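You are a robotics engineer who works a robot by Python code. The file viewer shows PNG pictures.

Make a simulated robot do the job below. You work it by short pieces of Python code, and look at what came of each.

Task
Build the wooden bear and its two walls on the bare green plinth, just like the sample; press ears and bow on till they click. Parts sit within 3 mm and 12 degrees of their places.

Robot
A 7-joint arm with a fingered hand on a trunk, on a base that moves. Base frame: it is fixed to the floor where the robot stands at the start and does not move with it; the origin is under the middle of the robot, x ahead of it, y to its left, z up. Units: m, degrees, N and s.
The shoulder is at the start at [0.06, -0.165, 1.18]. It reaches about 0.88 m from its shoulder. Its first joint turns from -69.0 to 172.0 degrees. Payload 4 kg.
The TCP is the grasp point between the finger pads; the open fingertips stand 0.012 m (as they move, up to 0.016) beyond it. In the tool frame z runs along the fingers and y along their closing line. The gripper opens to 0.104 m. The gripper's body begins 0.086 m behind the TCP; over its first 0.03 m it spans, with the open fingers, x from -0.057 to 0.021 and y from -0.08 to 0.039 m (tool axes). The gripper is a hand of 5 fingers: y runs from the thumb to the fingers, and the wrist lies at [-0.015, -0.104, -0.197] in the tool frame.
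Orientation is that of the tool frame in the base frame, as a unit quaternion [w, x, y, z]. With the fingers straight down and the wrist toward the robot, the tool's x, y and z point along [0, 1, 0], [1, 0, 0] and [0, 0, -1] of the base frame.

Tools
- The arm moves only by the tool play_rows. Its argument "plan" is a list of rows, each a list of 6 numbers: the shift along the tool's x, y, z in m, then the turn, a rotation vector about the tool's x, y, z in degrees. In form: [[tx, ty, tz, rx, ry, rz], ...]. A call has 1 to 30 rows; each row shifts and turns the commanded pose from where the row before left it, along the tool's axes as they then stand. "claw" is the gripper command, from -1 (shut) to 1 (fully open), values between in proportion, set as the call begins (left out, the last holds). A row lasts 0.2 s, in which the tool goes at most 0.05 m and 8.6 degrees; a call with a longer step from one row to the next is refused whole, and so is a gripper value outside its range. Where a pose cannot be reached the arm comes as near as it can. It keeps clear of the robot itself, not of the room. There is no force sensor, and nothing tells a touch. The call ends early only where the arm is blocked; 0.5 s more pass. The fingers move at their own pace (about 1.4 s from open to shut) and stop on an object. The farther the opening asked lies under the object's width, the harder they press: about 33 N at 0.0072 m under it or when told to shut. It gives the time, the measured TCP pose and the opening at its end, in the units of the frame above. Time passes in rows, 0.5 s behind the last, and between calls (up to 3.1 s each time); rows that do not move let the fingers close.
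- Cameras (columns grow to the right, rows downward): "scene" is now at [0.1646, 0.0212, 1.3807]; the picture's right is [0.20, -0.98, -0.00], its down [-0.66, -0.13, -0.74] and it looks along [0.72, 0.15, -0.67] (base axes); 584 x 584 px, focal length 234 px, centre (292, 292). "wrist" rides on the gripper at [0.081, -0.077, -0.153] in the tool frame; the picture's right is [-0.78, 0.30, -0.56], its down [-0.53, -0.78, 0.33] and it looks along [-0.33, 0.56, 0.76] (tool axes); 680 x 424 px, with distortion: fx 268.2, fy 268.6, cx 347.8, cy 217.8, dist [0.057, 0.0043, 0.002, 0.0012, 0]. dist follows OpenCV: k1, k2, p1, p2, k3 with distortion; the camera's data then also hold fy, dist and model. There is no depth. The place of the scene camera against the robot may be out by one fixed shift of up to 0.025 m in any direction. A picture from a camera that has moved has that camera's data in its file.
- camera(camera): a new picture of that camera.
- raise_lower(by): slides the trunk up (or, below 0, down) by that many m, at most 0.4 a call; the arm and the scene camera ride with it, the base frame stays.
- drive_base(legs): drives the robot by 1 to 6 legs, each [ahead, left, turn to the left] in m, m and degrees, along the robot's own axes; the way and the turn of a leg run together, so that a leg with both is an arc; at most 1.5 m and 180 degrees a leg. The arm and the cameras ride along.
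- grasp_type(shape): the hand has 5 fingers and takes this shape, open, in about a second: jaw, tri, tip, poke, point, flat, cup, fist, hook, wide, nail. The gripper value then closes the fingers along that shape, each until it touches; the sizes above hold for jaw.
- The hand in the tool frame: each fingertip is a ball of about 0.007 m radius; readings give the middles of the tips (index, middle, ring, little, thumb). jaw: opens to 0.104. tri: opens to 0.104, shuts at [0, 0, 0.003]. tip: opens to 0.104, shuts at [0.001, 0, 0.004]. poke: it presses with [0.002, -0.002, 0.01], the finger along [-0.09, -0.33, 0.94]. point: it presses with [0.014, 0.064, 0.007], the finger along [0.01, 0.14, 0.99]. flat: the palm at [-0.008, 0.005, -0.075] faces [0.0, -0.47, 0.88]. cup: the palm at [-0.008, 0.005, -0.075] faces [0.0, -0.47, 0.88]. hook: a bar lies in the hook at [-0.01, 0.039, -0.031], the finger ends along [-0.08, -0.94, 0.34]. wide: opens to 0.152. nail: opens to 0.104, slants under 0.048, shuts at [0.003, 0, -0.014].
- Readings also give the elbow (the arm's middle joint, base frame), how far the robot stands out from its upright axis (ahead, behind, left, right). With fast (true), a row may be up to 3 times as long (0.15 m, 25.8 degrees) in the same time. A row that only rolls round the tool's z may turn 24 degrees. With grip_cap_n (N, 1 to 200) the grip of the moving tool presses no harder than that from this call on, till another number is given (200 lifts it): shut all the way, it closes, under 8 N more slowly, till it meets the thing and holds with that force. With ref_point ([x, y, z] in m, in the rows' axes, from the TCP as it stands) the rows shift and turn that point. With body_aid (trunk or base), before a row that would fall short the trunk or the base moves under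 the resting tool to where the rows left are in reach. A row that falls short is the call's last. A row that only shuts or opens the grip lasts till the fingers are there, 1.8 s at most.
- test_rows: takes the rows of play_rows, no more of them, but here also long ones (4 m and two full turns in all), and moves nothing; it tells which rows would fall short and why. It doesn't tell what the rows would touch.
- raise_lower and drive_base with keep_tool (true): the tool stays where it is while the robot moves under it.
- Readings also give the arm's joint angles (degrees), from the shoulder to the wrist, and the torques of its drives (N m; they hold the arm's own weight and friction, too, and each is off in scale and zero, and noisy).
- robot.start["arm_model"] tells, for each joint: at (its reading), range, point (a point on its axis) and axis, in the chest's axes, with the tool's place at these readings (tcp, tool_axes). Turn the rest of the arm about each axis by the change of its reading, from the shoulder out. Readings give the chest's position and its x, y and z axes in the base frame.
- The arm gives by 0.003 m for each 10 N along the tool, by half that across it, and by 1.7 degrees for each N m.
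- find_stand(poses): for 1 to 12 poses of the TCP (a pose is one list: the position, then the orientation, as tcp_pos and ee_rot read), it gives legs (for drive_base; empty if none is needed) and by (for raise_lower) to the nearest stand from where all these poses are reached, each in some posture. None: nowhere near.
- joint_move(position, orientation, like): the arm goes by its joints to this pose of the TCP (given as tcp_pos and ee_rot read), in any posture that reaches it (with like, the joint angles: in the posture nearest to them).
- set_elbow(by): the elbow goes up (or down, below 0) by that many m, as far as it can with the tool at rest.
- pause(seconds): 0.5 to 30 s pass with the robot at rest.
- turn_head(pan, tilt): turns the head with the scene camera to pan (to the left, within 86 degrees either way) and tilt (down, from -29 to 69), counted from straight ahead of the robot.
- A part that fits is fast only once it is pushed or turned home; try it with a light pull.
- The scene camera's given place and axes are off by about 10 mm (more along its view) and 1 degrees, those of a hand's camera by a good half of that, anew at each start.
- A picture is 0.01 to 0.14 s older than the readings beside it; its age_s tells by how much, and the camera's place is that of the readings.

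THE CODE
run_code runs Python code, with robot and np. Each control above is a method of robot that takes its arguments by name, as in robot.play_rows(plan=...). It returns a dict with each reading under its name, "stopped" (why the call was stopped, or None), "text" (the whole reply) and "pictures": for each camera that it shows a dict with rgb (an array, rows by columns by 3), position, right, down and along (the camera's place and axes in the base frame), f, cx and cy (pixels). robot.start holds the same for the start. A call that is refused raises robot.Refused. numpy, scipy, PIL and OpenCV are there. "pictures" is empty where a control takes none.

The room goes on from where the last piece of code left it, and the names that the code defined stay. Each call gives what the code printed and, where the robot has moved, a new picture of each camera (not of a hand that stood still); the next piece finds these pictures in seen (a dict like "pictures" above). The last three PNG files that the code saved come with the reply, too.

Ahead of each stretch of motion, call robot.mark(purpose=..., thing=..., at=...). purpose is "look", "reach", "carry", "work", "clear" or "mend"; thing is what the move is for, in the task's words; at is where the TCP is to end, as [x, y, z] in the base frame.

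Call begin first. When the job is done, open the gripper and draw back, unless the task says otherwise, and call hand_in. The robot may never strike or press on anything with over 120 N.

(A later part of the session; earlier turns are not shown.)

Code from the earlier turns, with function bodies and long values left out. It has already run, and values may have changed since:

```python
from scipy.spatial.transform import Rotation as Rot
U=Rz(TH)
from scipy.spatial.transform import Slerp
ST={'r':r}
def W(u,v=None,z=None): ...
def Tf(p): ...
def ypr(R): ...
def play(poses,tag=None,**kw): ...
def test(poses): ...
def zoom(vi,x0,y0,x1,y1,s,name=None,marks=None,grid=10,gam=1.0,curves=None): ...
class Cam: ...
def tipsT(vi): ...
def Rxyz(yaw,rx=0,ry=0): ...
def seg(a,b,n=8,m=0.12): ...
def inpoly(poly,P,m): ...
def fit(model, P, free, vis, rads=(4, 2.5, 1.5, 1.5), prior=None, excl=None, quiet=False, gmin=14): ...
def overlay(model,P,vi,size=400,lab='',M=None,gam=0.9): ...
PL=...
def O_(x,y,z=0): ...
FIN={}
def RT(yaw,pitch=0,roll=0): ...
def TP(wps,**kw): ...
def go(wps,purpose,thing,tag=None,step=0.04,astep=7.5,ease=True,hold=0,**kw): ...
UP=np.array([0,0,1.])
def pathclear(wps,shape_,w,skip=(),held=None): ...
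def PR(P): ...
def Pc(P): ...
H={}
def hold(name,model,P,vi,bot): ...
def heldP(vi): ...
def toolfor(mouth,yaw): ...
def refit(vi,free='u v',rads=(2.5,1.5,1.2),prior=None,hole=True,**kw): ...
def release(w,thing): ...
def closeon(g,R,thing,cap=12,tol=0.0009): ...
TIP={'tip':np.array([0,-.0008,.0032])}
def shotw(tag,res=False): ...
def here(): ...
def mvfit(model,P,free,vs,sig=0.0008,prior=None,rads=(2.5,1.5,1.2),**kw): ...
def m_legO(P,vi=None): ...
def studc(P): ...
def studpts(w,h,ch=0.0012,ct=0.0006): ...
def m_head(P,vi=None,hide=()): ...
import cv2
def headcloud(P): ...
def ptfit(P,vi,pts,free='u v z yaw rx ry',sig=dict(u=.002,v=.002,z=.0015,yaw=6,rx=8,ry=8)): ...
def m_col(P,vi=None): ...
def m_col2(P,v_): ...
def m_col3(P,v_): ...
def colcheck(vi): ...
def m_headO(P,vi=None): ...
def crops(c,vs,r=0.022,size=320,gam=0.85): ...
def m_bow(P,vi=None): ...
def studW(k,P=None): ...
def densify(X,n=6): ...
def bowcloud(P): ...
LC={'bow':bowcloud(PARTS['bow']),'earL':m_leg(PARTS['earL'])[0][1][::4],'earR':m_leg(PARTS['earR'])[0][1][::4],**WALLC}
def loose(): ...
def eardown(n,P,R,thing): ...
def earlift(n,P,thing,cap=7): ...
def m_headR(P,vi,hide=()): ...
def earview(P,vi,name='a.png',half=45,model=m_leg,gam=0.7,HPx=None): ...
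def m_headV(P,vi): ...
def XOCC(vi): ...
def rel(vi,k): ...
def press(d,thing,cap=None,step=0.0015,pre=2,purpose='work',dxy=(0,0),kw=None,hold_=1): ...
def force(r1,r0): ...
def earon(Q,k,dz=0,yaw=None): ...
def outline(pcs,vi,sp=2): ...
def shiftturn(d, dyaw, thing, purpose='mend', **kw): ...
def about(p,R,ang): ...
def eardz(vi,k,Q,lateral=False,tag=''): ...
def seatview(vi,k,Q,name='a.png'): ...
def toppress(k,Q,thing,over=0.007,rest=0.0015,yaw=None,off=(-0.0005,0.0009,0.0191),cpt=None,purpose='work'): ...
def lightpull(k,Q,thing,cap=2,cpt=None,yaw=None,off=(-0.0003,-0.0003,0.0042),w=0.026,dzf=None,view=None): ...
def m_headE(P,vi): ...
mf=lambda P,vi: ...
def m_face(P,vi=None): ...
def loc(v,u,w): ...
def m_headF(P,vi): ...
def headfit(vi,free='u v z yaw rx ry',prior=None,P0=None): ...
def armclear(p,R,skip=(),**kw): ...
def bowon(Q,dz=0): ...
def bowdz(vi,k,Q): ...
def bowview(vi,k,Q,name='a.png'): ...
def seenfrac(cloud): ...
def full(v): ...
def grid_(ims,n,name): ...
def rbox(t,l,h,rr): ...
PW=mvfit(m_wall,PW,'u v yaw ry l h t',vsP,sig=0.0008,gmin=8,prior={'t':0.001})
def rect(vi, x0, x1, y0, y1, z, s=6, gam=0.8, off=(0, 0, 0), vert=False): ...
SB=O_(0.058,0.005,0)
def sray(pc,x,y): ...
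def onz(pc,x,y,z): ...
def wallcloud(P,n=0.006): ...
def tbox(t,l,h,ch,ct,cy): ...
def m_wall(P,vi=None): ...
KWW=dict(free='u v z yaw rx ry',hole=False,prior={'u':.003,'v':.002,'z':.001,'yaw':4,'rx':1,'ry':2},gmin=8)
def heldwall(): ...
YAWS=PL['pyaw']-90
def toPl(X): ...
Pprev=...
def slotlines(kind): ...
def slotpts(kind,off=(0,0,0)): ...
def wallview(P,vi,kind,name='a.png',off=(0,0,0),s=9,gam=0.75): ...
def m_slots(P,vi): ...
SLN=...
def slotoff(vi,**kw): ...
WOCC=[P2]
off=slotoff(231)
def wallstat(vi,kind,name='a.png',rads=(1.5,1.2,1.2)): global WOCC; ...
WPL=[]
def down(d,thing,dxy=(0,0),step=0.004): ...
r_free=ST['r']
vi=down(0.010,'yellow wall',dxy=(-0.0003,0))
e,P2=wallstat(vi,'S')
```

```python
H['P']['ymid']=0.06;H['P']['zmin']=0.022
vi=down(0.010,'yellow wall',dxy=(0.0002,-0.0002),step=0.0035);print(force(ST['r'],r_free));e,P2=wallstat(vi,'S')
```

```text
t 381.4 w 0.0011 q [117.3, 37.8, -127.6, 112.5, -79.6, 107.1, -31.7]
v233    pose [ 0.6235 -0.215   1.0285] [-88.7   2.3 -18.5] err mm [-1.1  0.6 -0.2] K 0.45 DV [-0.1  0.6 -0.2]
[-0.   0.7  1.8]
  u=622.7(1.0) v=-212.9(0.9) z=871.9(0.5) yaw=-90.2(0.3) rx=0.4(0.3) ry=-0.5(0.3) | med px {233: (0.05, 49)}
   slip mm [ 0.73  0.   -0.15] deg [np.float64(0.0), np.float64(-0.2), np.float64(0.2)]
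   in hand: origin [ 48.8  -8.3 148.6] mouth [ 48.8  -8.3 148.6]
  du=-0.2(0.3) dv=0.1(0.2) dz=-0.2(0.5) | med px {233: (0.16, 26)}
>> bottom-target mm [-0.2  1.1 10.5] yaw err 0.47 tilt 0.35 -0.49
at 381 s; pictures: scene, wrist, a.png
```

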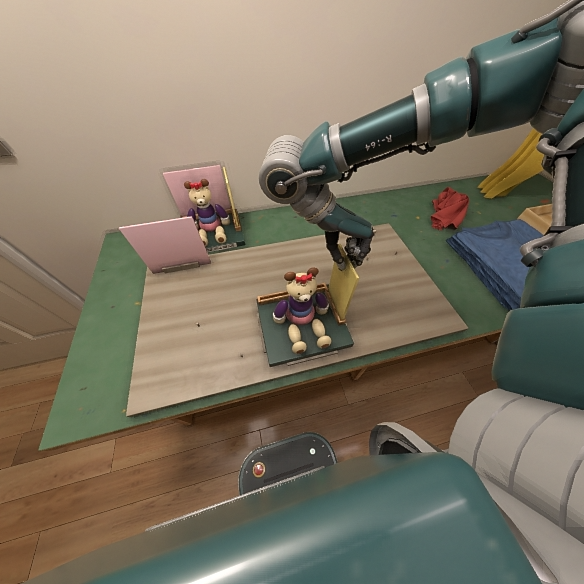

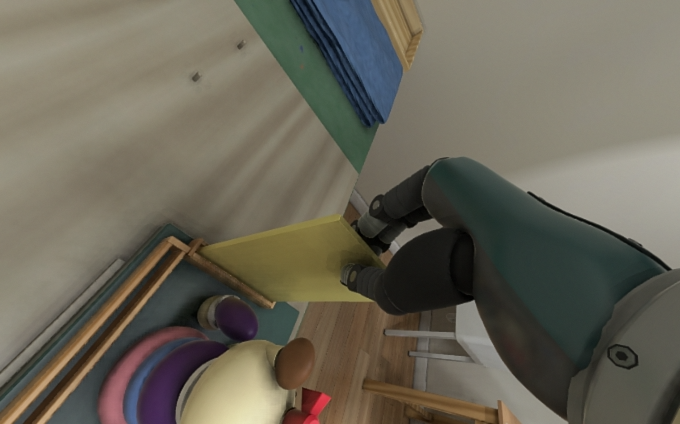

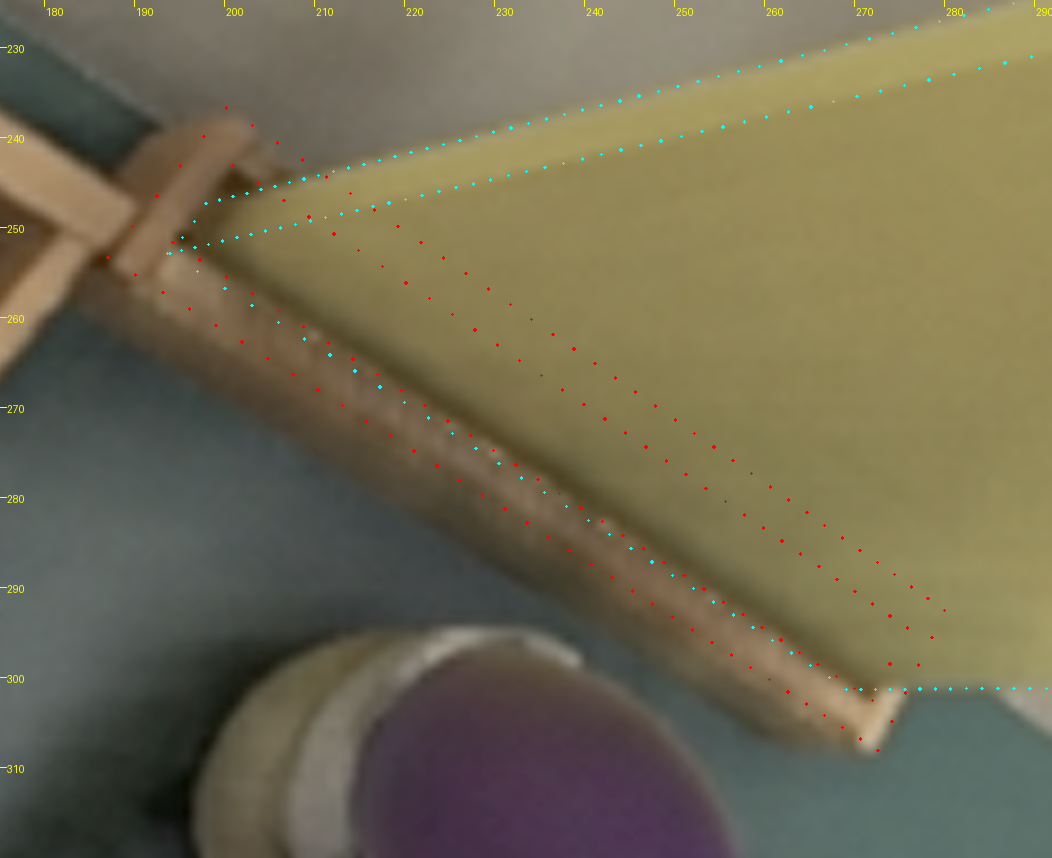

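```python
KWW['prior']={'u':.0007,'v':.0007,'z':.001,'yaw':0.5,'rx':0.4,'ry':0.4}
vi=down(0.012,'yellow wall',step=0.003);print(force(ST['r'],r_free));e,P2=wallstat(vi,'S')
```

```text
t 382.6 w 0.0015 q [116.5, 37.2, -128.9, 112.2, -80.3, 105.4, -31.3]
v234    pose [ 0.6244 -0.2142  1.0179] [-88.6   2.4 -18.5] err mm [0.3 1.2 1.3] K 0.34 DV [ 0.1  0.2 -0.1]
[1.  1.2 6.2]
  u=623.2(0.5) v=-212.4(0.4) z=861.7(0.6) yaw=-90.2(0.2) rx=0.2(0.2) ry=-0.4(0.2) | med px {234: (0.07, 49)}
   slip mm [-0.36  0.04  0.36] deg [np.float64(0.0), np.float64(0.1), np.float64(-0.1)]
   in hand: origin [ 48.4  -8.4 148.3] mouth [ 48.4  -8.4 148.3]
  du=0.0(0.3) dv=0.4(0.2) dz=-0.1(0.4) | med px {234: (0.14, 25)}
>> bottom-target mm [0.  1.3 0.1] yaw err 0.47 tilt 0.25 -0.36
at 383 s; pictures: scene, wrist, a.png
```

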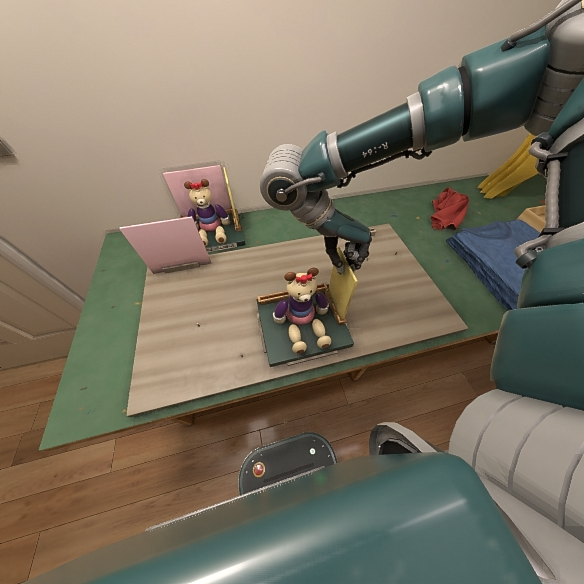

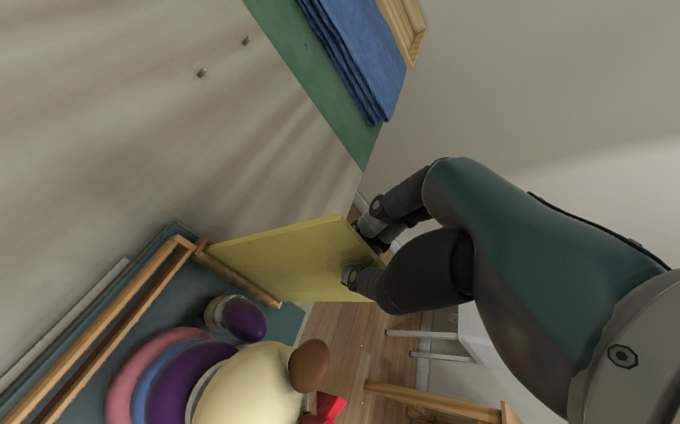

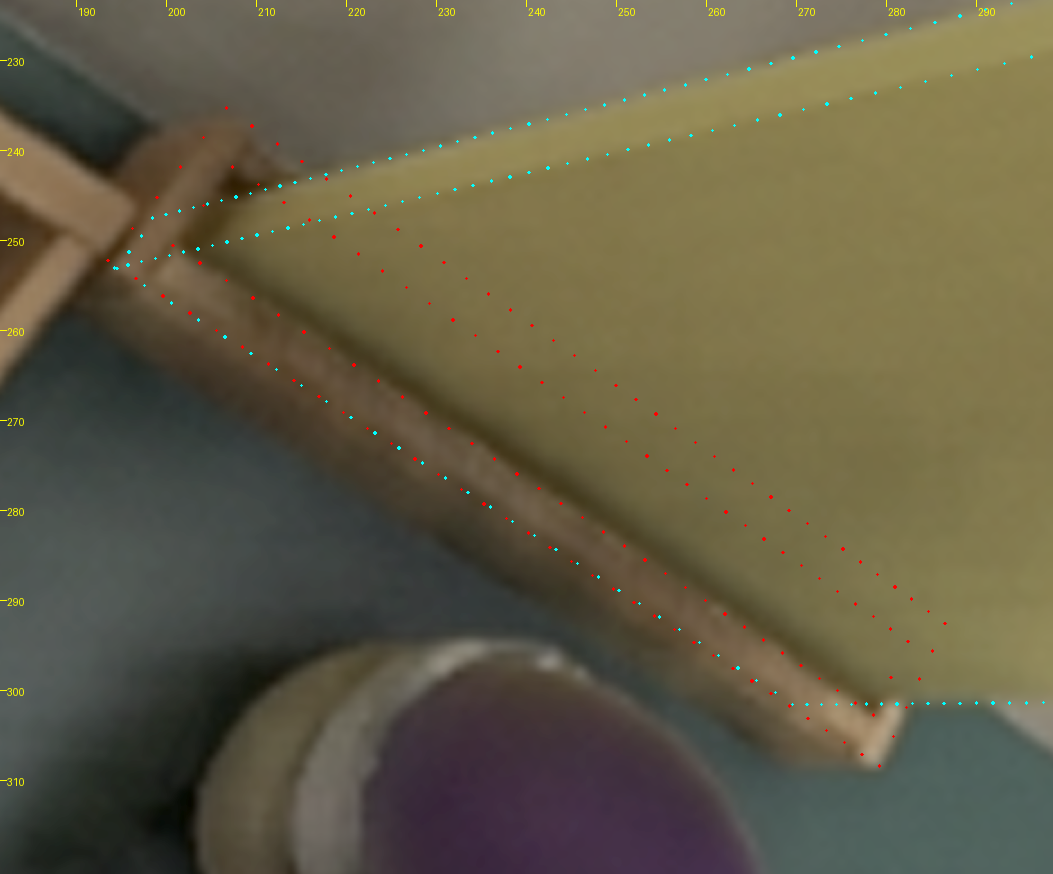

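```python
Pw=dict(P2);vi=release(0.032,'yellow wall')
YF=fit(m_wall,Pw,'u v z yaw rx ry',[vi],rads=(2,1.5,1.2),gmin=8,prior={'u':.0007,'v':.0007,'z':.001,'yaw':0.5,'rx':1,'ry':0.5})
WOCC=[YF];off=slotoff(vi);print((toPl(Pc(YF)-off)*1000).round(1),(toPl(Pc(YF)+PR(YF)@[0,0,0.175]-off)*1000).round(1))
print((((tipsT(vi)[[0,1,4]]-Pc(YF))@PR(YF))*1000).round(1))
FIN['ywall']=wallcloud(YF);WPL=[YF]
# next: the pink wall
PW.update(ch=0.003,ct=0.0011,cy=0.0011,t=0.0062,zmin=0.006,ymid=0.065)
PW=mvfit(m_wall,PW,'u v yaw ry l h',[2,55,70,71,83,86,52,214,217,221],sig=0.0007,gmin=8)
```

```text
t 384.3 w 0.0326 q [116.4, 37.2, -129.0, 112.4, -80.4, 105.3, -31.2]
v235    pose [ 0.6233 -0.2154  1.016 ] [-88.7   2.3 -18.6] err mm [-0.9 -0.5 -1. ] K 0 DV [-0.1  0.6 -0.2]
  u=623.1(0.5) v=-212.5(0.4) z=861.4(0.7) yaw=-90.0(0.2) rx=0.2(0.2) ry=-0.3(0.2) | med px {235: (0.04, 44)}
  du=-0.2(0.3) dv=0.1(0.2) dz=-0.2(0.4) | med px {235: (0.13, 26)}
[ -5.9 -91.4  -0. ] [ -6.8 -92.  175. ]
[[ 24.9   8.4 148.4]
 [ 25.5  -8.5 155. ]
 [-21.   -0.6 151.2]]
{'u': 893.9, 'v': 185.7, 'yaw': -0.7, 'ry': -0.2, 'l': 176.1, 'h': 175.6} {2: [0.1, -0.1, 0.4], 55: [0.1, 0.0, -0.6], 70: [-0.3, 1.3, -0.1], 71: [-0.7, 0.8, -0.3], 83: [-0.1, 0.3, -0.5], 86: [0.6, -0.2, -0.5], 52: [-0.3, 0.1, -0.6], 214: [0.6, -0.5, 0.0], 217: [0.9, -0.9, 0.4], 221: [-0.6, -0.2, -1.2]}
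   res {2: (0.05, 73), 55: (0.08, 48), 70: (0.05, 48), 71: (0.05, 37), 83: (0.09, 34), 86: (0.11, 34), 52: (0.05, 33), 214: (0.08, 15), 217: (0.09, 8), 221: (0.1, 9)}
at 384 s; pictures: scene, wrist
```

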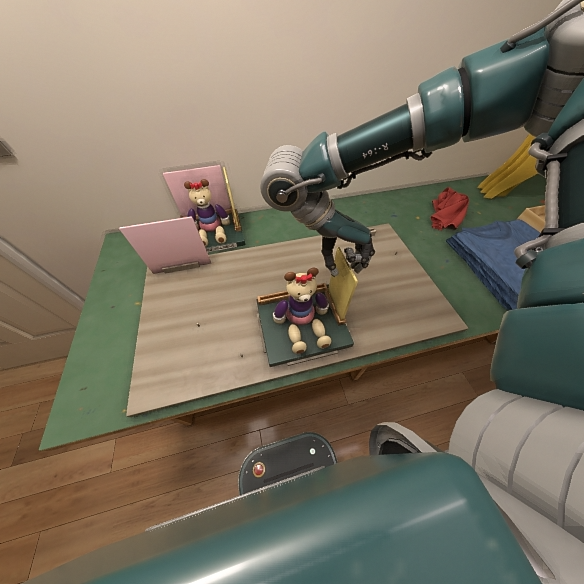

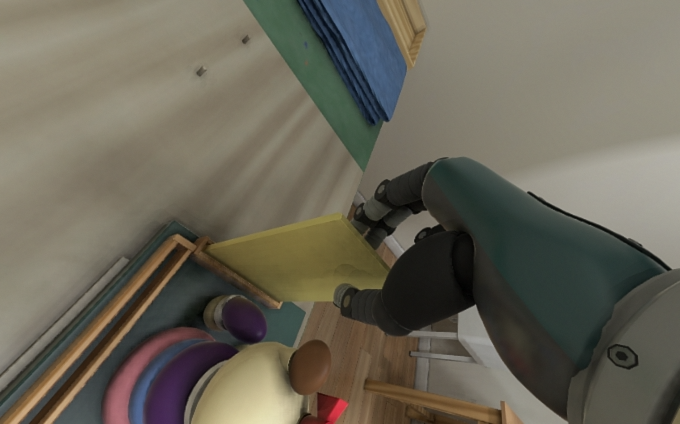

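```python
LC['pwall']=wallcloud(PW)
Rp=RT(PW['yaw']);topc=Pc(PW)+PR(PW)@[0,0,PW['h']];gp=topc-UP*0.020-Rp@TIP['tri']
p0,R0=here();sl=Slerp([0,1],Rot.from_matrix(np.array([R0,Rp])))
wps=[(p0+UP*0.025,R0),(p0+[0.005,0.005,0.058],R0),(np.array([0.71,-0.08,1.092]),sl(0.42).as_matrix()),(np.array([0.84,0.12,1.075]),sl(0.88).as_matrix()),(gp+[-0.004,-0.006,0.05],Rp),(gp+UP*0.034,Rp)]
cl=pathclear(wps,'tri',0.033,[]);L=TP(wps,step=0.04);print(len(L));t_=test(L+[(W(gp),U@Rp)]);print(armclear(gp,Rp,skip=('pwall',)))
```

```text
clearance (np.float64(0.0103), 'ywall', array([ 0.624, -0.215,  1.022]))
17
every row is in reach
fingertips at the last pose, as now bent (base frame): [[0.749, 0.563, 0.993], [0.756, 0.547, 0.993], [0.736, 0.52, 1.053], [0.738, 0.51, 1.059], [0.709, 0.536, 0.994]]
(np.float64(14.8), 'elbow', array([ 0.61, -0.09,  1.22]), 'wrist', array([0.79, 0.17, 1.2 ]), 'forearm clear', np.float64(0.133))
at 384 s; pictures: scene, wrist
```

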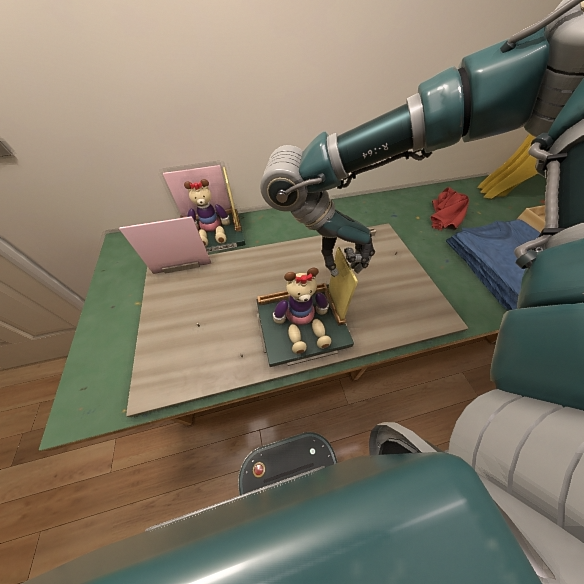

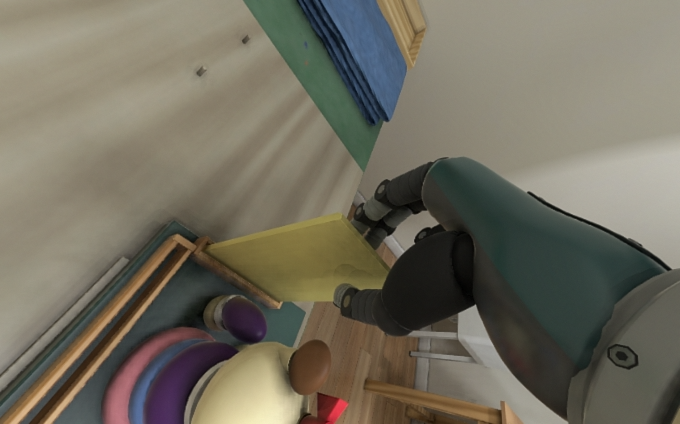

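```python
wps2=wps[:-2]+[(gp+[-0.003,-0.005,0.056],Rp),(gp+UP*0.036,Rp),(gp+UP*0.018,Rp),(gp,Rp)]
cl=pathclear(wps2,'tri',0.033,[])
L=TP(wps2[:-2],step=0.04,ease=False)+[(W(gp+UP*z),U@Rp) for z in (0.024,0.012,0.004,0)]
t_=test(L);assert 'every row' in t_['text']
L[0:0]=[(W(p0+UP*0.008),U@R0)]
print([np.round(Tf(p),3).tolist() for p,R in L])
robot.mark(purpose='reach',thing='pink wall',at=[float(x) for x in W(gp)])
r=play(L);vi=shotw('pink wall')
P=fit(m_wall,PW,'u v z yaw ry',[vi],rads=(3,2,1.5),gmin=8,prior={'z':0.0005,'u':0.001,'v':0.001,'ry':0.5,'yaw':0.5})
overlay(m_wall,P,vi,800).save('a.png');print((((tipsT(vi)[[0,1,4]]-Pc(P))@PR(P))*1000).round(1))
```

```text
clearance (np.float64(0.0103), 'ywall', array([ 0.624, -0.215,  1.022]))
every row is in reach
fingertips at the last pose, as now bent (base frame): [[0.748, 0.563, 0.994], [0.755, 0.547, 0.994], [0.736, 0.521, 1.053], [0.738, 0.51, 1.059], [0.709, 0.536, 0.994]]
[[0.624, -0.215, 1.025], [0.625, -0.214, 1.055], [0.633, -0.205, 1.078], [0.644, -0.188, 1.084], [0.659, -0.164, 1.088], [0.676, -0.135, 1.09], [0.694, -0.106, 1.092], [0.712, -0.077, 1.092], [0.732, -0.045, 1.091], [0.752, -0.013, 1.09], [0.772, 0.019, 1.087], [0.792, 0.05, 1.084], [0.813, 0.082, 1.08], [0.835, 0.113, 1.076], [0.858, 0.142, 1.071], [0.882, 0.17, 1.063], [0.894, 0.186, 1.034], [0.894, 0.186, 1.022], [0.894, 0.186, 1.01], [0.894, 0.186, 1.002], [0.894, 0.186, 0.998]]
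t 389.7 w 0.0325 q [89.5, -7.8, -95.7, 51.0, -121.1, 68.7, -112.0]
v236    pose [0.8938 0.1871 0.9978] [-0.6 -0.1 -0.1] err mm [-0.   1.4 -0.6] K 0.68 DV [0. 0. 0.]
  u=894.0(0.2) v=186.4(0.1) z=839.7(0.5) yaw=-0.6(0.1) ry=-0.2(0.1) | med px {236: (0.07, 46)}
[[ 22.7   9.5 153.4]
 [ 23.2  -8.7 154.2]
 [-23.2   0.4 155.6]]
at 390 s; pictures: scene, wrist, a.png
```

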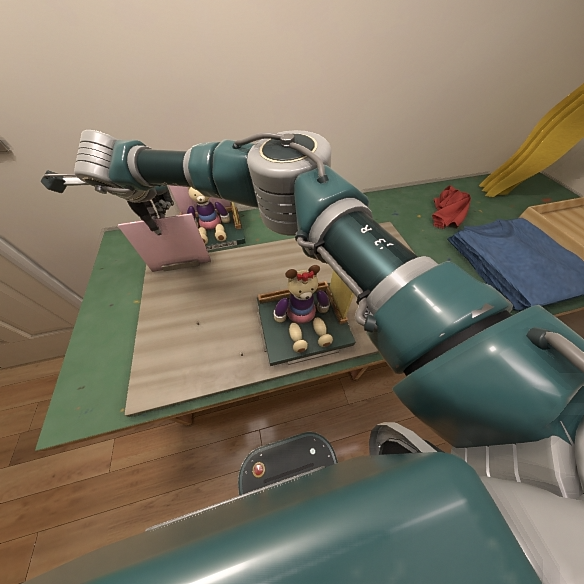

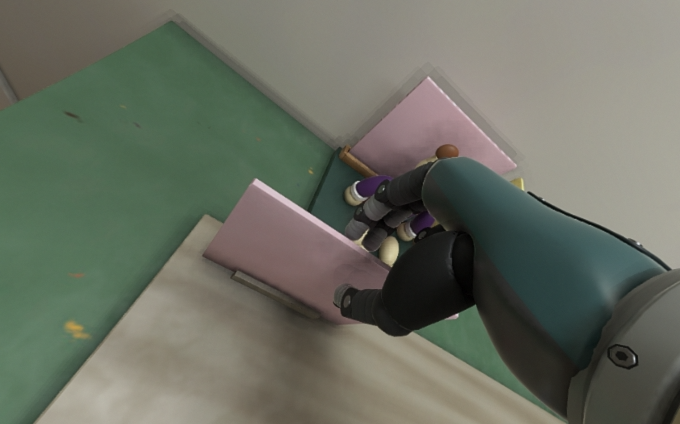

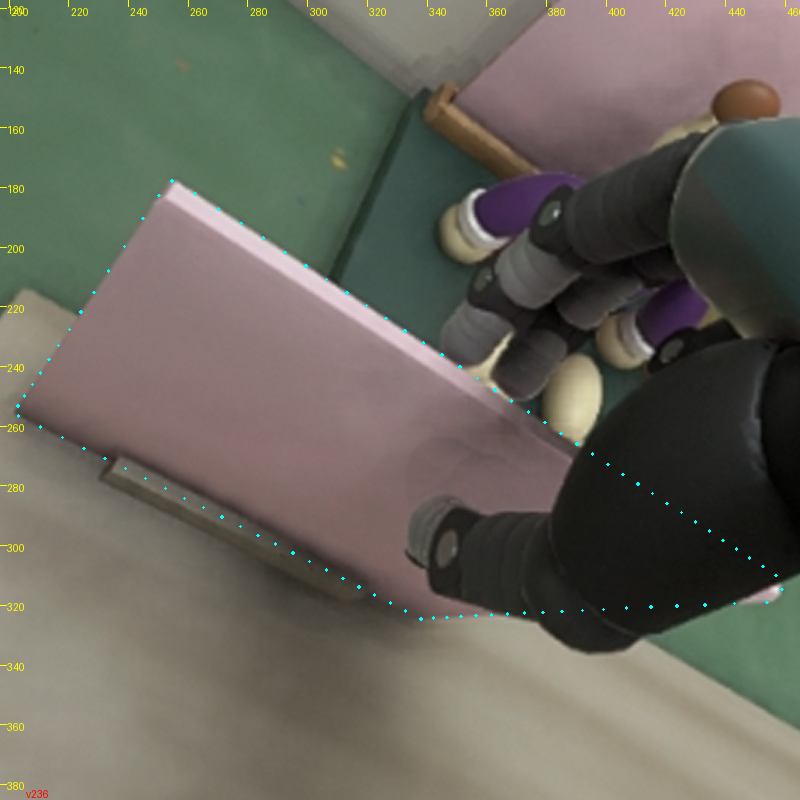

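```python
p0,R0=here()
vi=closeon(p0,R0,'pink wall',cap=14)
P1=fit(m_wall,P,'u v z yaw rx ry',[vi],rads=(3,2,1.5),gmin=8,prior={'z':0.0005,'u':0.001,'v':0.001,'ry':1,'rx':0.3,'yaw':1})
hold('pwall',m_wall,P1,vi,[0,0,0])
overlay(m_wall,P1,vi,800).save('a.png');print((((tipsT(vi)[[0,1,4]]-Pc(P1))@PR(P1))*1000).round(1),ST['r']['elbow'])
```

```text
corr mm 0.0
t 391.5 w 0.0016 q [89.5, -7.8, -95.7, 51.0, -121.1, 68.6, -111.9]
[0.0095, 0.0053, 0.0031] [-0.0088, 0.0065, 0.0027] [-0.0002, -0.0102, 0.0038]
v237    pose [0.8939 0.1873 0.9976] [-0.6 -0.1 -0.1] err mm [ 0.1  0.6 -0.4] K 0 DV [0. 0. 0.]
  u=893.8(0.2) v=186.8(0.2) z=839.5(0.5) yaw=-0.5(0.1) rx=0.1(0.1) ry=-1.0(0.1) | med px {237: (0.05, 48)}
   in hand: origin [ -0.2   0.2 158.1] mouth [ -0.2   0.2 158.1]
[[  8.1  10.4 154.8]
 [  9.3  -7.9 155.3]
 [ -7.4   0.7 154.5]] [0.5865, 0.1709, 1.2221]
at 391 s; pictures: scene, wrist, a.png
```

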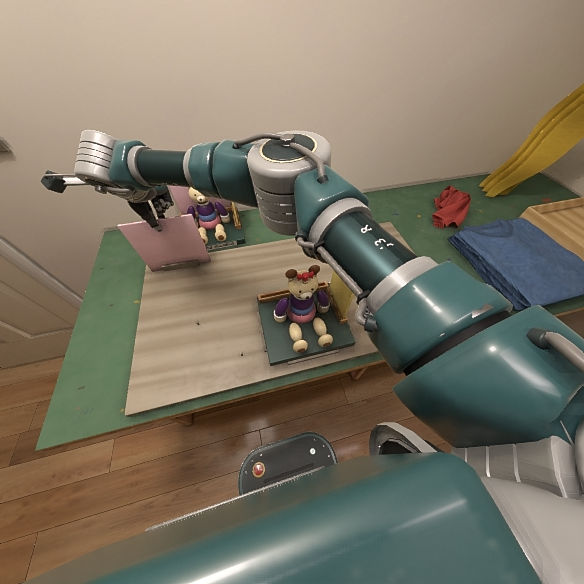

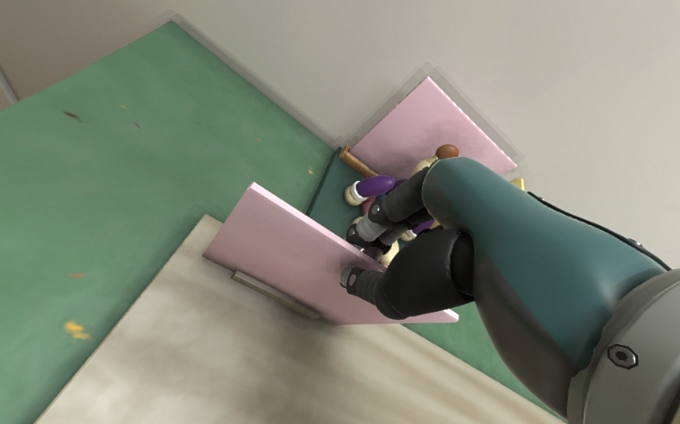

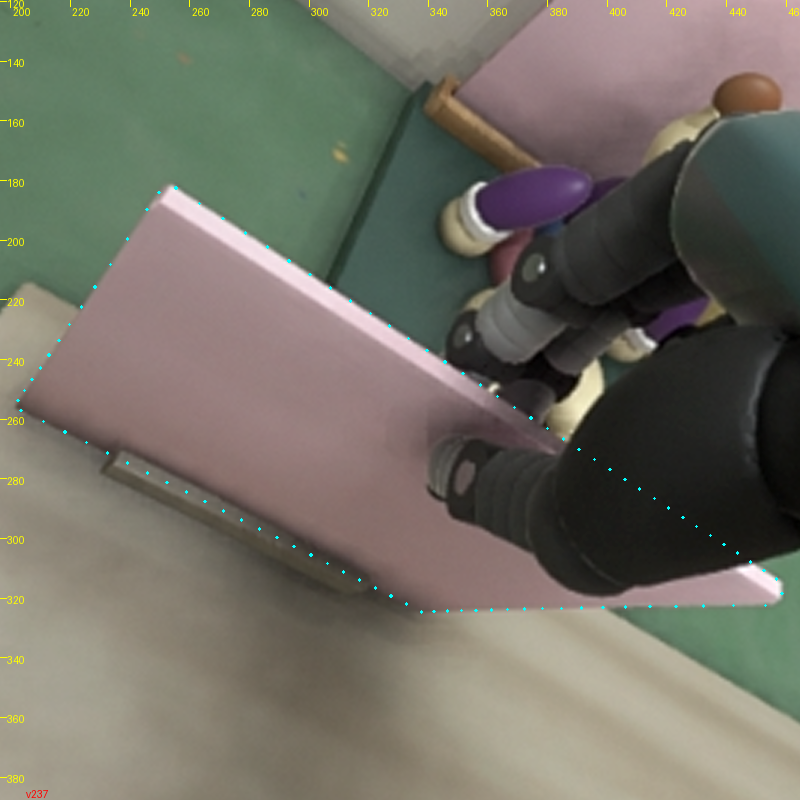

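```python
p0,R0=here()
vi=go([(p0+UP*0.02,R0),(p0+UP*0.048,R0)],'carry','pink wall',step=0.012)
H['P']['ymid']=0
KWW['prior']={'u':.003,'v':.002,'z':.0007,'yaw':3,'rx':1,'ry':2}
P2=refit(vi,rads=(5,3,2,1.5),**KWW)
overlay(m_wall,P2,vi,800).save('a.png');print((((tipsT(vi)[[0,1,4]]-Pc(P2))@PR(P2))*1000).round(1))
```

```text
t 393.1 w 0.0009 q [93.8, -7.5, -93.5, 51.4, -118.1, 71.9, -114.2]
v238    pose [0.8933 0.1866 1.0461] [-0.5 -0.1 -0.1] err mm [-0.4 -0.1  0.1] K 0.72 DV [0. 0. 0.]
  u=883.4(0.1) v=180.9(0.3) z=888.0(0.5) yaw=2.0(0.1) rx=-1.6(0.1) ry=2.6(0.1) | med px {238: (0.04, 63)}
   slip mm [-10.    -5.2   -0.01] deg [np.float64(-1.7), np.float64(3.7), np.float64(2.4)]
   in hand: origin [ -5.5  -9.8 158.1] mouth [ -5.5  -9.8 158.1]
[[  8.    9.3 153.9]
 [  9.   -7.8 155.9]
 [ -7.3   0.6 154.7]]
at 393 s; pictures: scene, wrist, a.png
```

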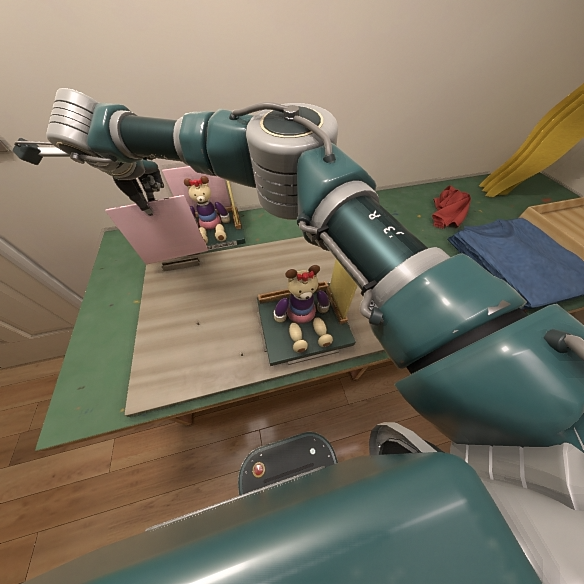

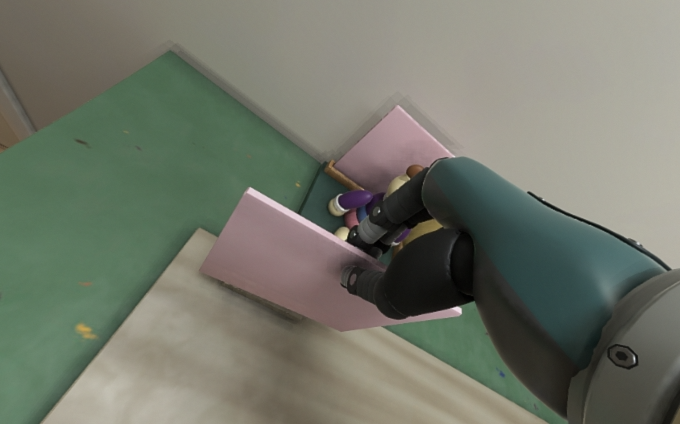

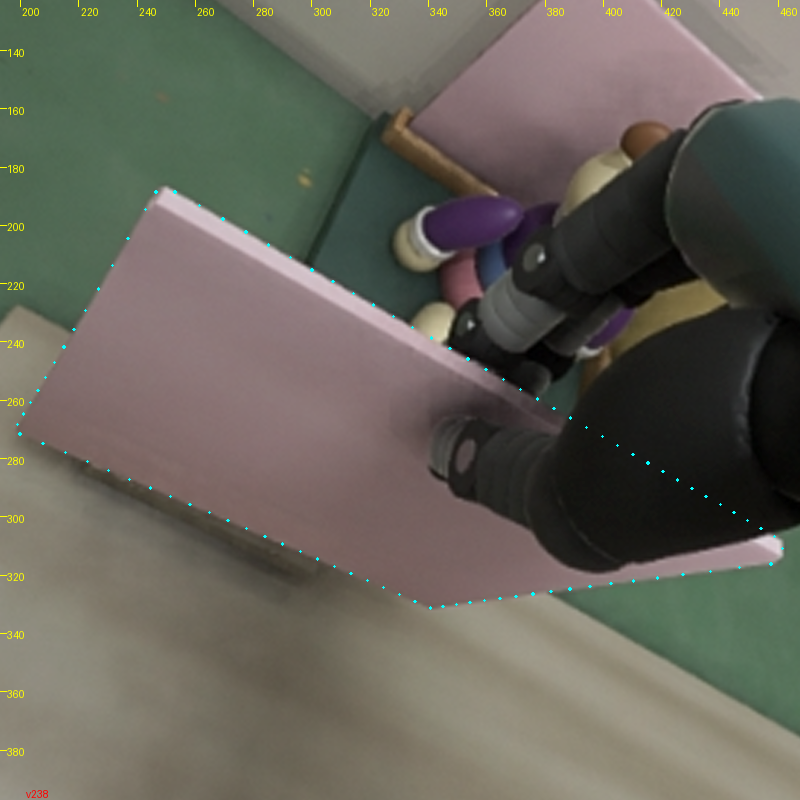

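```python
ph,Rh=toolfor(SB+UP*0.031,PL['pyaw']);print(ph,ypr(U@Rh),armclear(ph,Rh,skip=('pwall',)))
p0,R0=here();sl=Slerp([0,1],Rot.from_matrix(np.array([R0,Rh])))
wps=[(np.array([0.862,0.13,1.062]),sl(0.3).as_matrix()),(np.array([0.775,-0.04,1.068]),sl(0.8).as_matrix()),(ph+[0.032,0.012,0.010],Rh),(ph+[0.008,0.001,0.004],Rh),(ph,Rh)]
cl=pathclear(wps,'tri',0.006,['pwall'],held=heldwall())
assert cl>0.008
vi=go(wps,'carry','pink wall',step=0.028,astep=6)
KWW['prior']={'u':.002,'v':.002,'z':.0005,'yaw':2,'rx':1,'ry':1}
Psave=dict(H);overlay(m_wall,heldP(vi),vi,900).save('a.png')
```

```text
[ 0.691  -0.1157  1.0511] [-3.0806  2.5574  1.5118] (np.float64(12.0), 'elbow', array([ 0.48, -0.42,  1.15]), 'wrist', array([ 0.58, -0.13,  1.24]), 'forearm clear', np.float64(0.118))
clearance (np.float64(0.013), 'slotB', array([ 0.691, -0.116,  1.051]))
t 397.2 w 0.0009 q [97.6, 56.9, -95.3, 132.2, -125.5, 80.1, -96.5]
v239    pose [ 0.6917 -0.1156  1.0498] [-3.   2.7  1.7] err mm [ 0.7  0.1 -1.4] K 0.41 DV [-0.4 -0.3 -0.2]
at 397 s; pictures: scene, wrist, a.png
```

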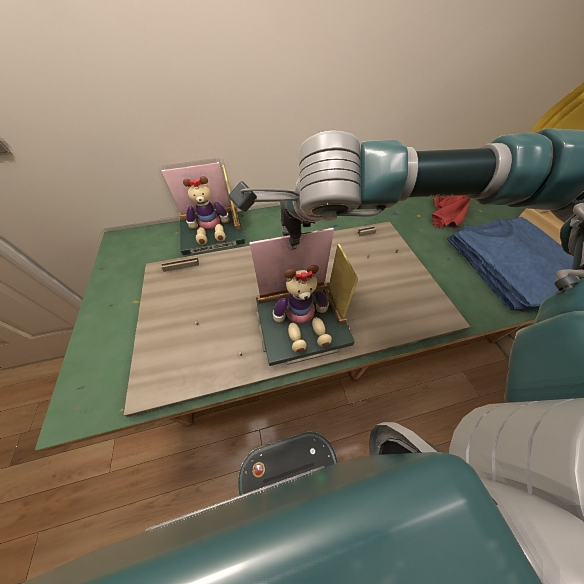

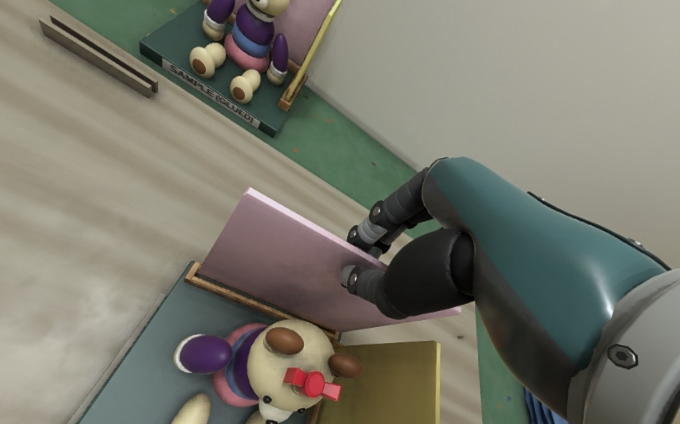

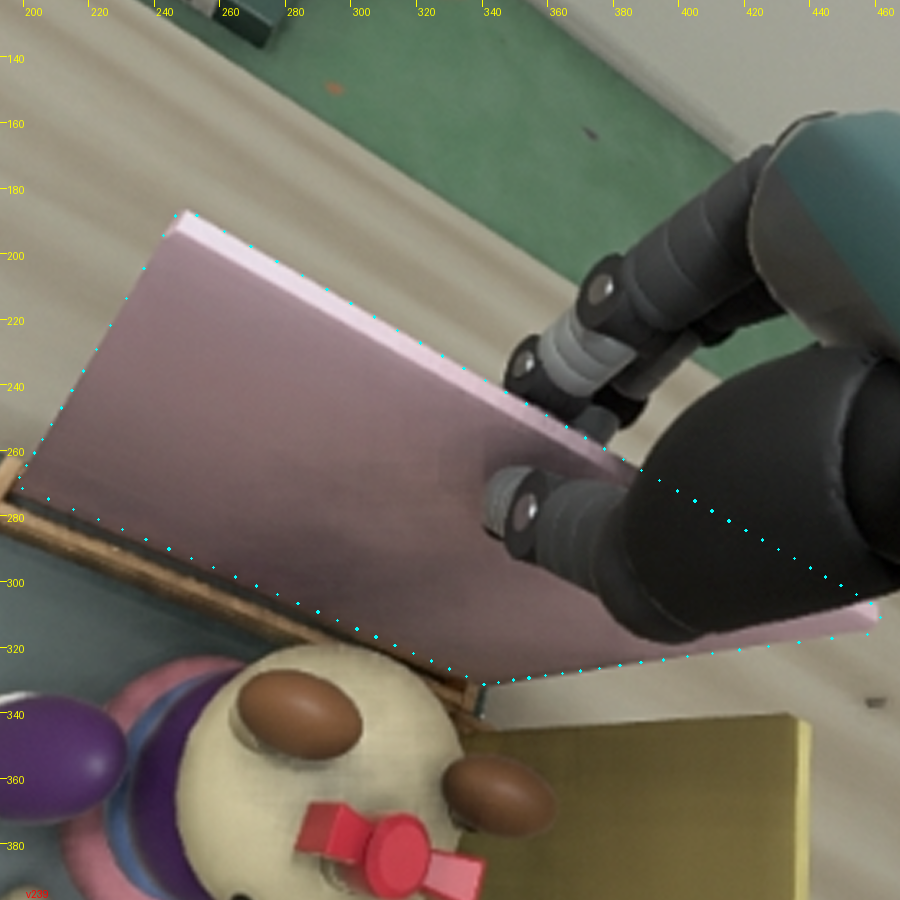

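```python
SLN_S=list(SLN)
SLN=[((53.4,-84,18),(53.4,94,18),40),((54,94,18),(62,94,18),6),((49,99.5,18),(67,99.5,18),8),((54,-84,18),(62,-84,18),5),((49,-89.5,18),(67,-89.5,18),6),((48.7,94,18),(48.7,99.5,18),3),((67.3,94,18),(67.3,99.5,18),3),((70,104.6,0),(-60,104.6,0),20)]
WOCC=[]
for v in (29,168,11,158): slotoff(v)
e,P2=wallstat(vi,'B',rads=(2,1.5,1.2))
off=slotoff(vi)
grid_([rect(v,42,74,-98,106,18,s=7,vert=True,off=o,gam=0.65) for v,o in ((29,(0,0,0)),(vi,off))],1,'b.png')
```

```text
du=-0.4(0.0) dv=0.2(0.0) dz=0.0(0.1) | med px {29: (0.05, 60)}
  du=-0.8(0.0) dv=-0.0(0.0) dz=0.4(0.2) | med px {168: (0.06, 80)}
  du=0.1(0.2) dv=0.1(0.1) dz=-0.3(0.5) | med px {11: (0.14, 58)}
  du=-0.3(0.0) dv=0.1(0.0) dz=0.6(0.1) | med px {158: (0.12, 84)}
  u=687.9(0.2) v=-116.0(0.2) z=890.2(0.7) yaw=-0.3(0.1) rx=0.3(0.1) ry=0.6(0.1) | med px {239: (0.08, 67)}
   slip mm [-1.53  0.27 -1.07] deg [np.float64(0.1), np.float64(0.8), np.float64(0.3)]
   in hand: origin [ -5.3 -11.4 159.1] mouth [ -5.3 -11.4 159.1]
  du=0.5(0.1) dv=0.1(0.1) dz=-1.3(0.5) | med px {239: (0.14, 65)}
>> bottom-target mm [-0.9  0.8 29.8] yaw err 0.4 tilt 0.28 0.65
  du=0.5(0.1) dv=0.1(0.1) dz=-1.3(0.5) | med px {239: (0.14, 65)}
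at 397 s; pictures: a.png, b.png
```

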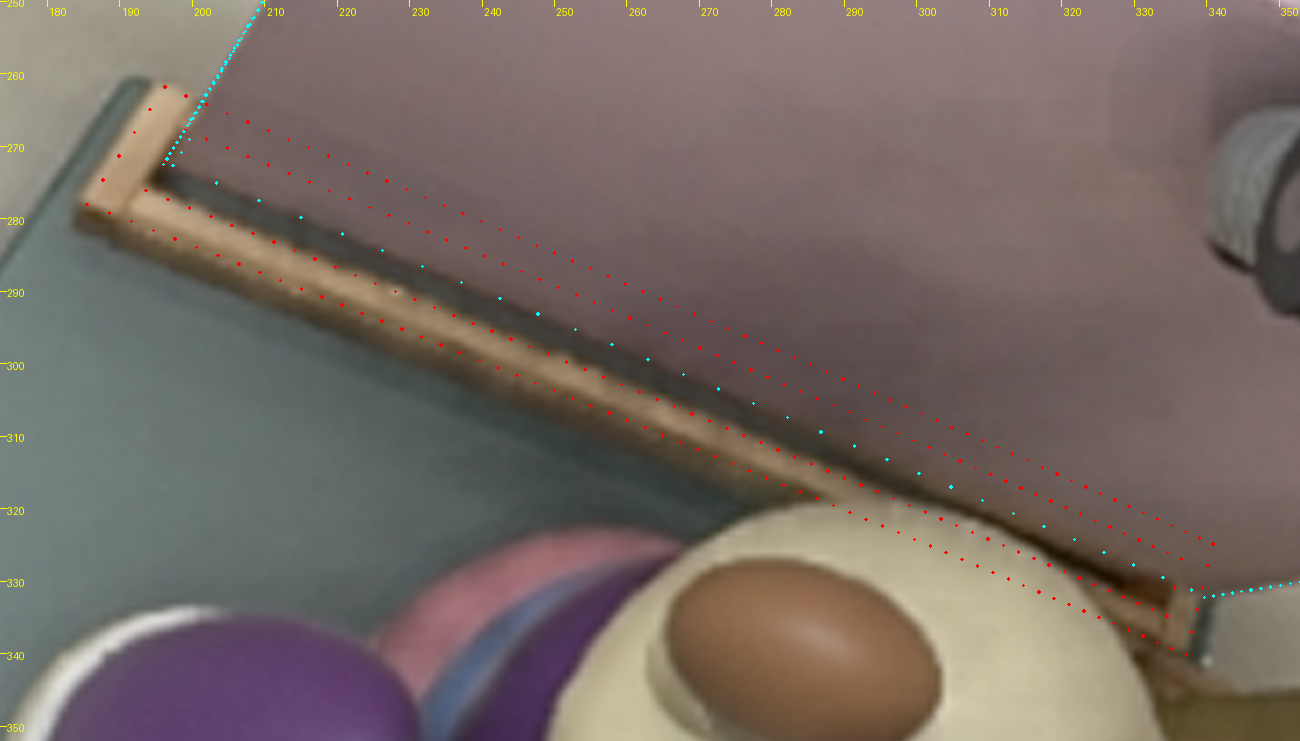

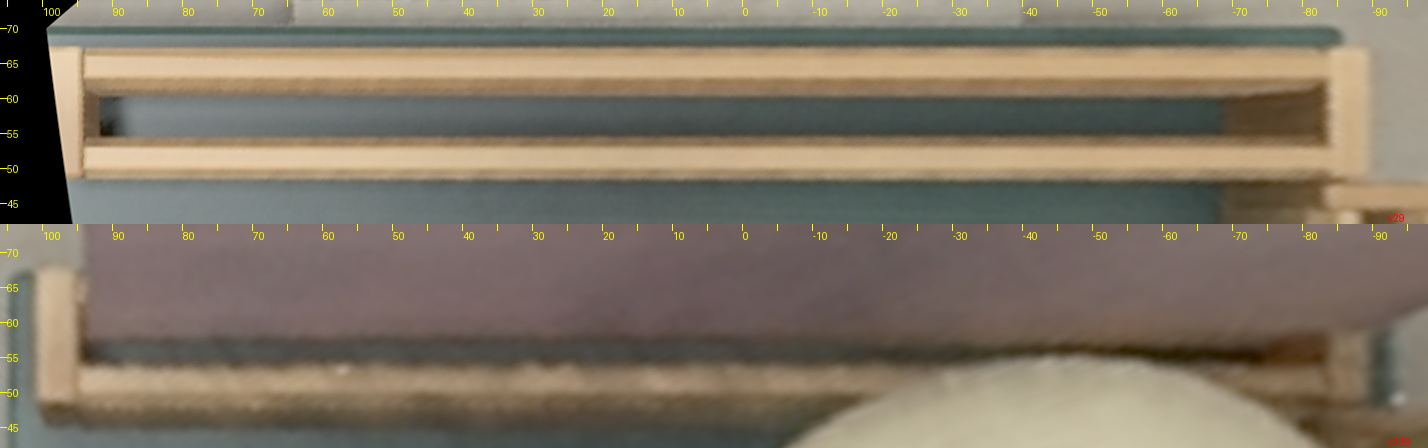

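```python
r_free=ST['r']
def downturn(d,thing,dxy=(0,0),dyaw=0,step=0.004):
    p0,R0=here();n=max(1,int(np.ceil(abs(d)/step)));m=H['c'];L=[]
    for i in range(n):
        f=min(1,(i+1)/max(1,n/2));R1=Rxyz(dyaw*f)@R0;L.append((W(p0+R0@m-R1@m+np.r_[np.array(dxy)*f,-d*(i+1)/n]),U@R1))
    robot.mark(purpose='carry',thing=thing,at=[float(x) for x in L[-1][0]]);play(L);return shotw(thing)
vi=downturn(0.0095,'pink wall',dxy=(0.0006,-0.0002),dyaw=-0.3)
KWW['prior']={'u':.001,'v':.001,'z':.0004,'yaw':1,'rx':0.5,'ry':0.5}
e,P2=wallstat(vi,'B');off=slotoff(vi)
grid_([rect(v,42,74,-98,106,18,s=7,vert=True,off=o,gam=0.65) for v,o in ((29,(0,0,0)),(vi,off))],1,'b.png')
```

```text
t 398.0 w 0.0009 q [96.3, 56.9, -96.0, 132.3, -127.3, 79.9, -95.4]
v240    pose [ 0.6911 -0.1178  1.0408] [-3.4  2.7  1.6] err mm [-0.8 -2.  -0.3] K 0.69 DV [0.4 0.2 0.2]
  u=685.9(0.1) v=-119.1(0.2) z=881.0(0.4) yaw=-0.6(0.1) rx=-0.0(0.1) ry=1.2(0.1) | med px {240: (0.12, 63)}
   slip mm [-1.14 -0.61 -0.16] deg [np.float64(-0.2), np.float64(0.5), np.float64(0.2)]
   in hand: origin [ -6.  -12.5 159.2] mouth [ -6.  -12.5 159.2]
  du=0.2(0.2) dv=-0.3(0.1) dz=0.3(0.5) | med px {240: (0.34, 41)}
>> bottom-target mm [-2.5 -2.  19.1] yaw err 0.11 tilt -0.03 1.17
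  du=0.2(0.2) dv=-0.3(0.1) dz=0.3(0.5) | med px {240: (0.34, 41)}
at 398 s; pictures: scene, wrist, a.png, b.png
```

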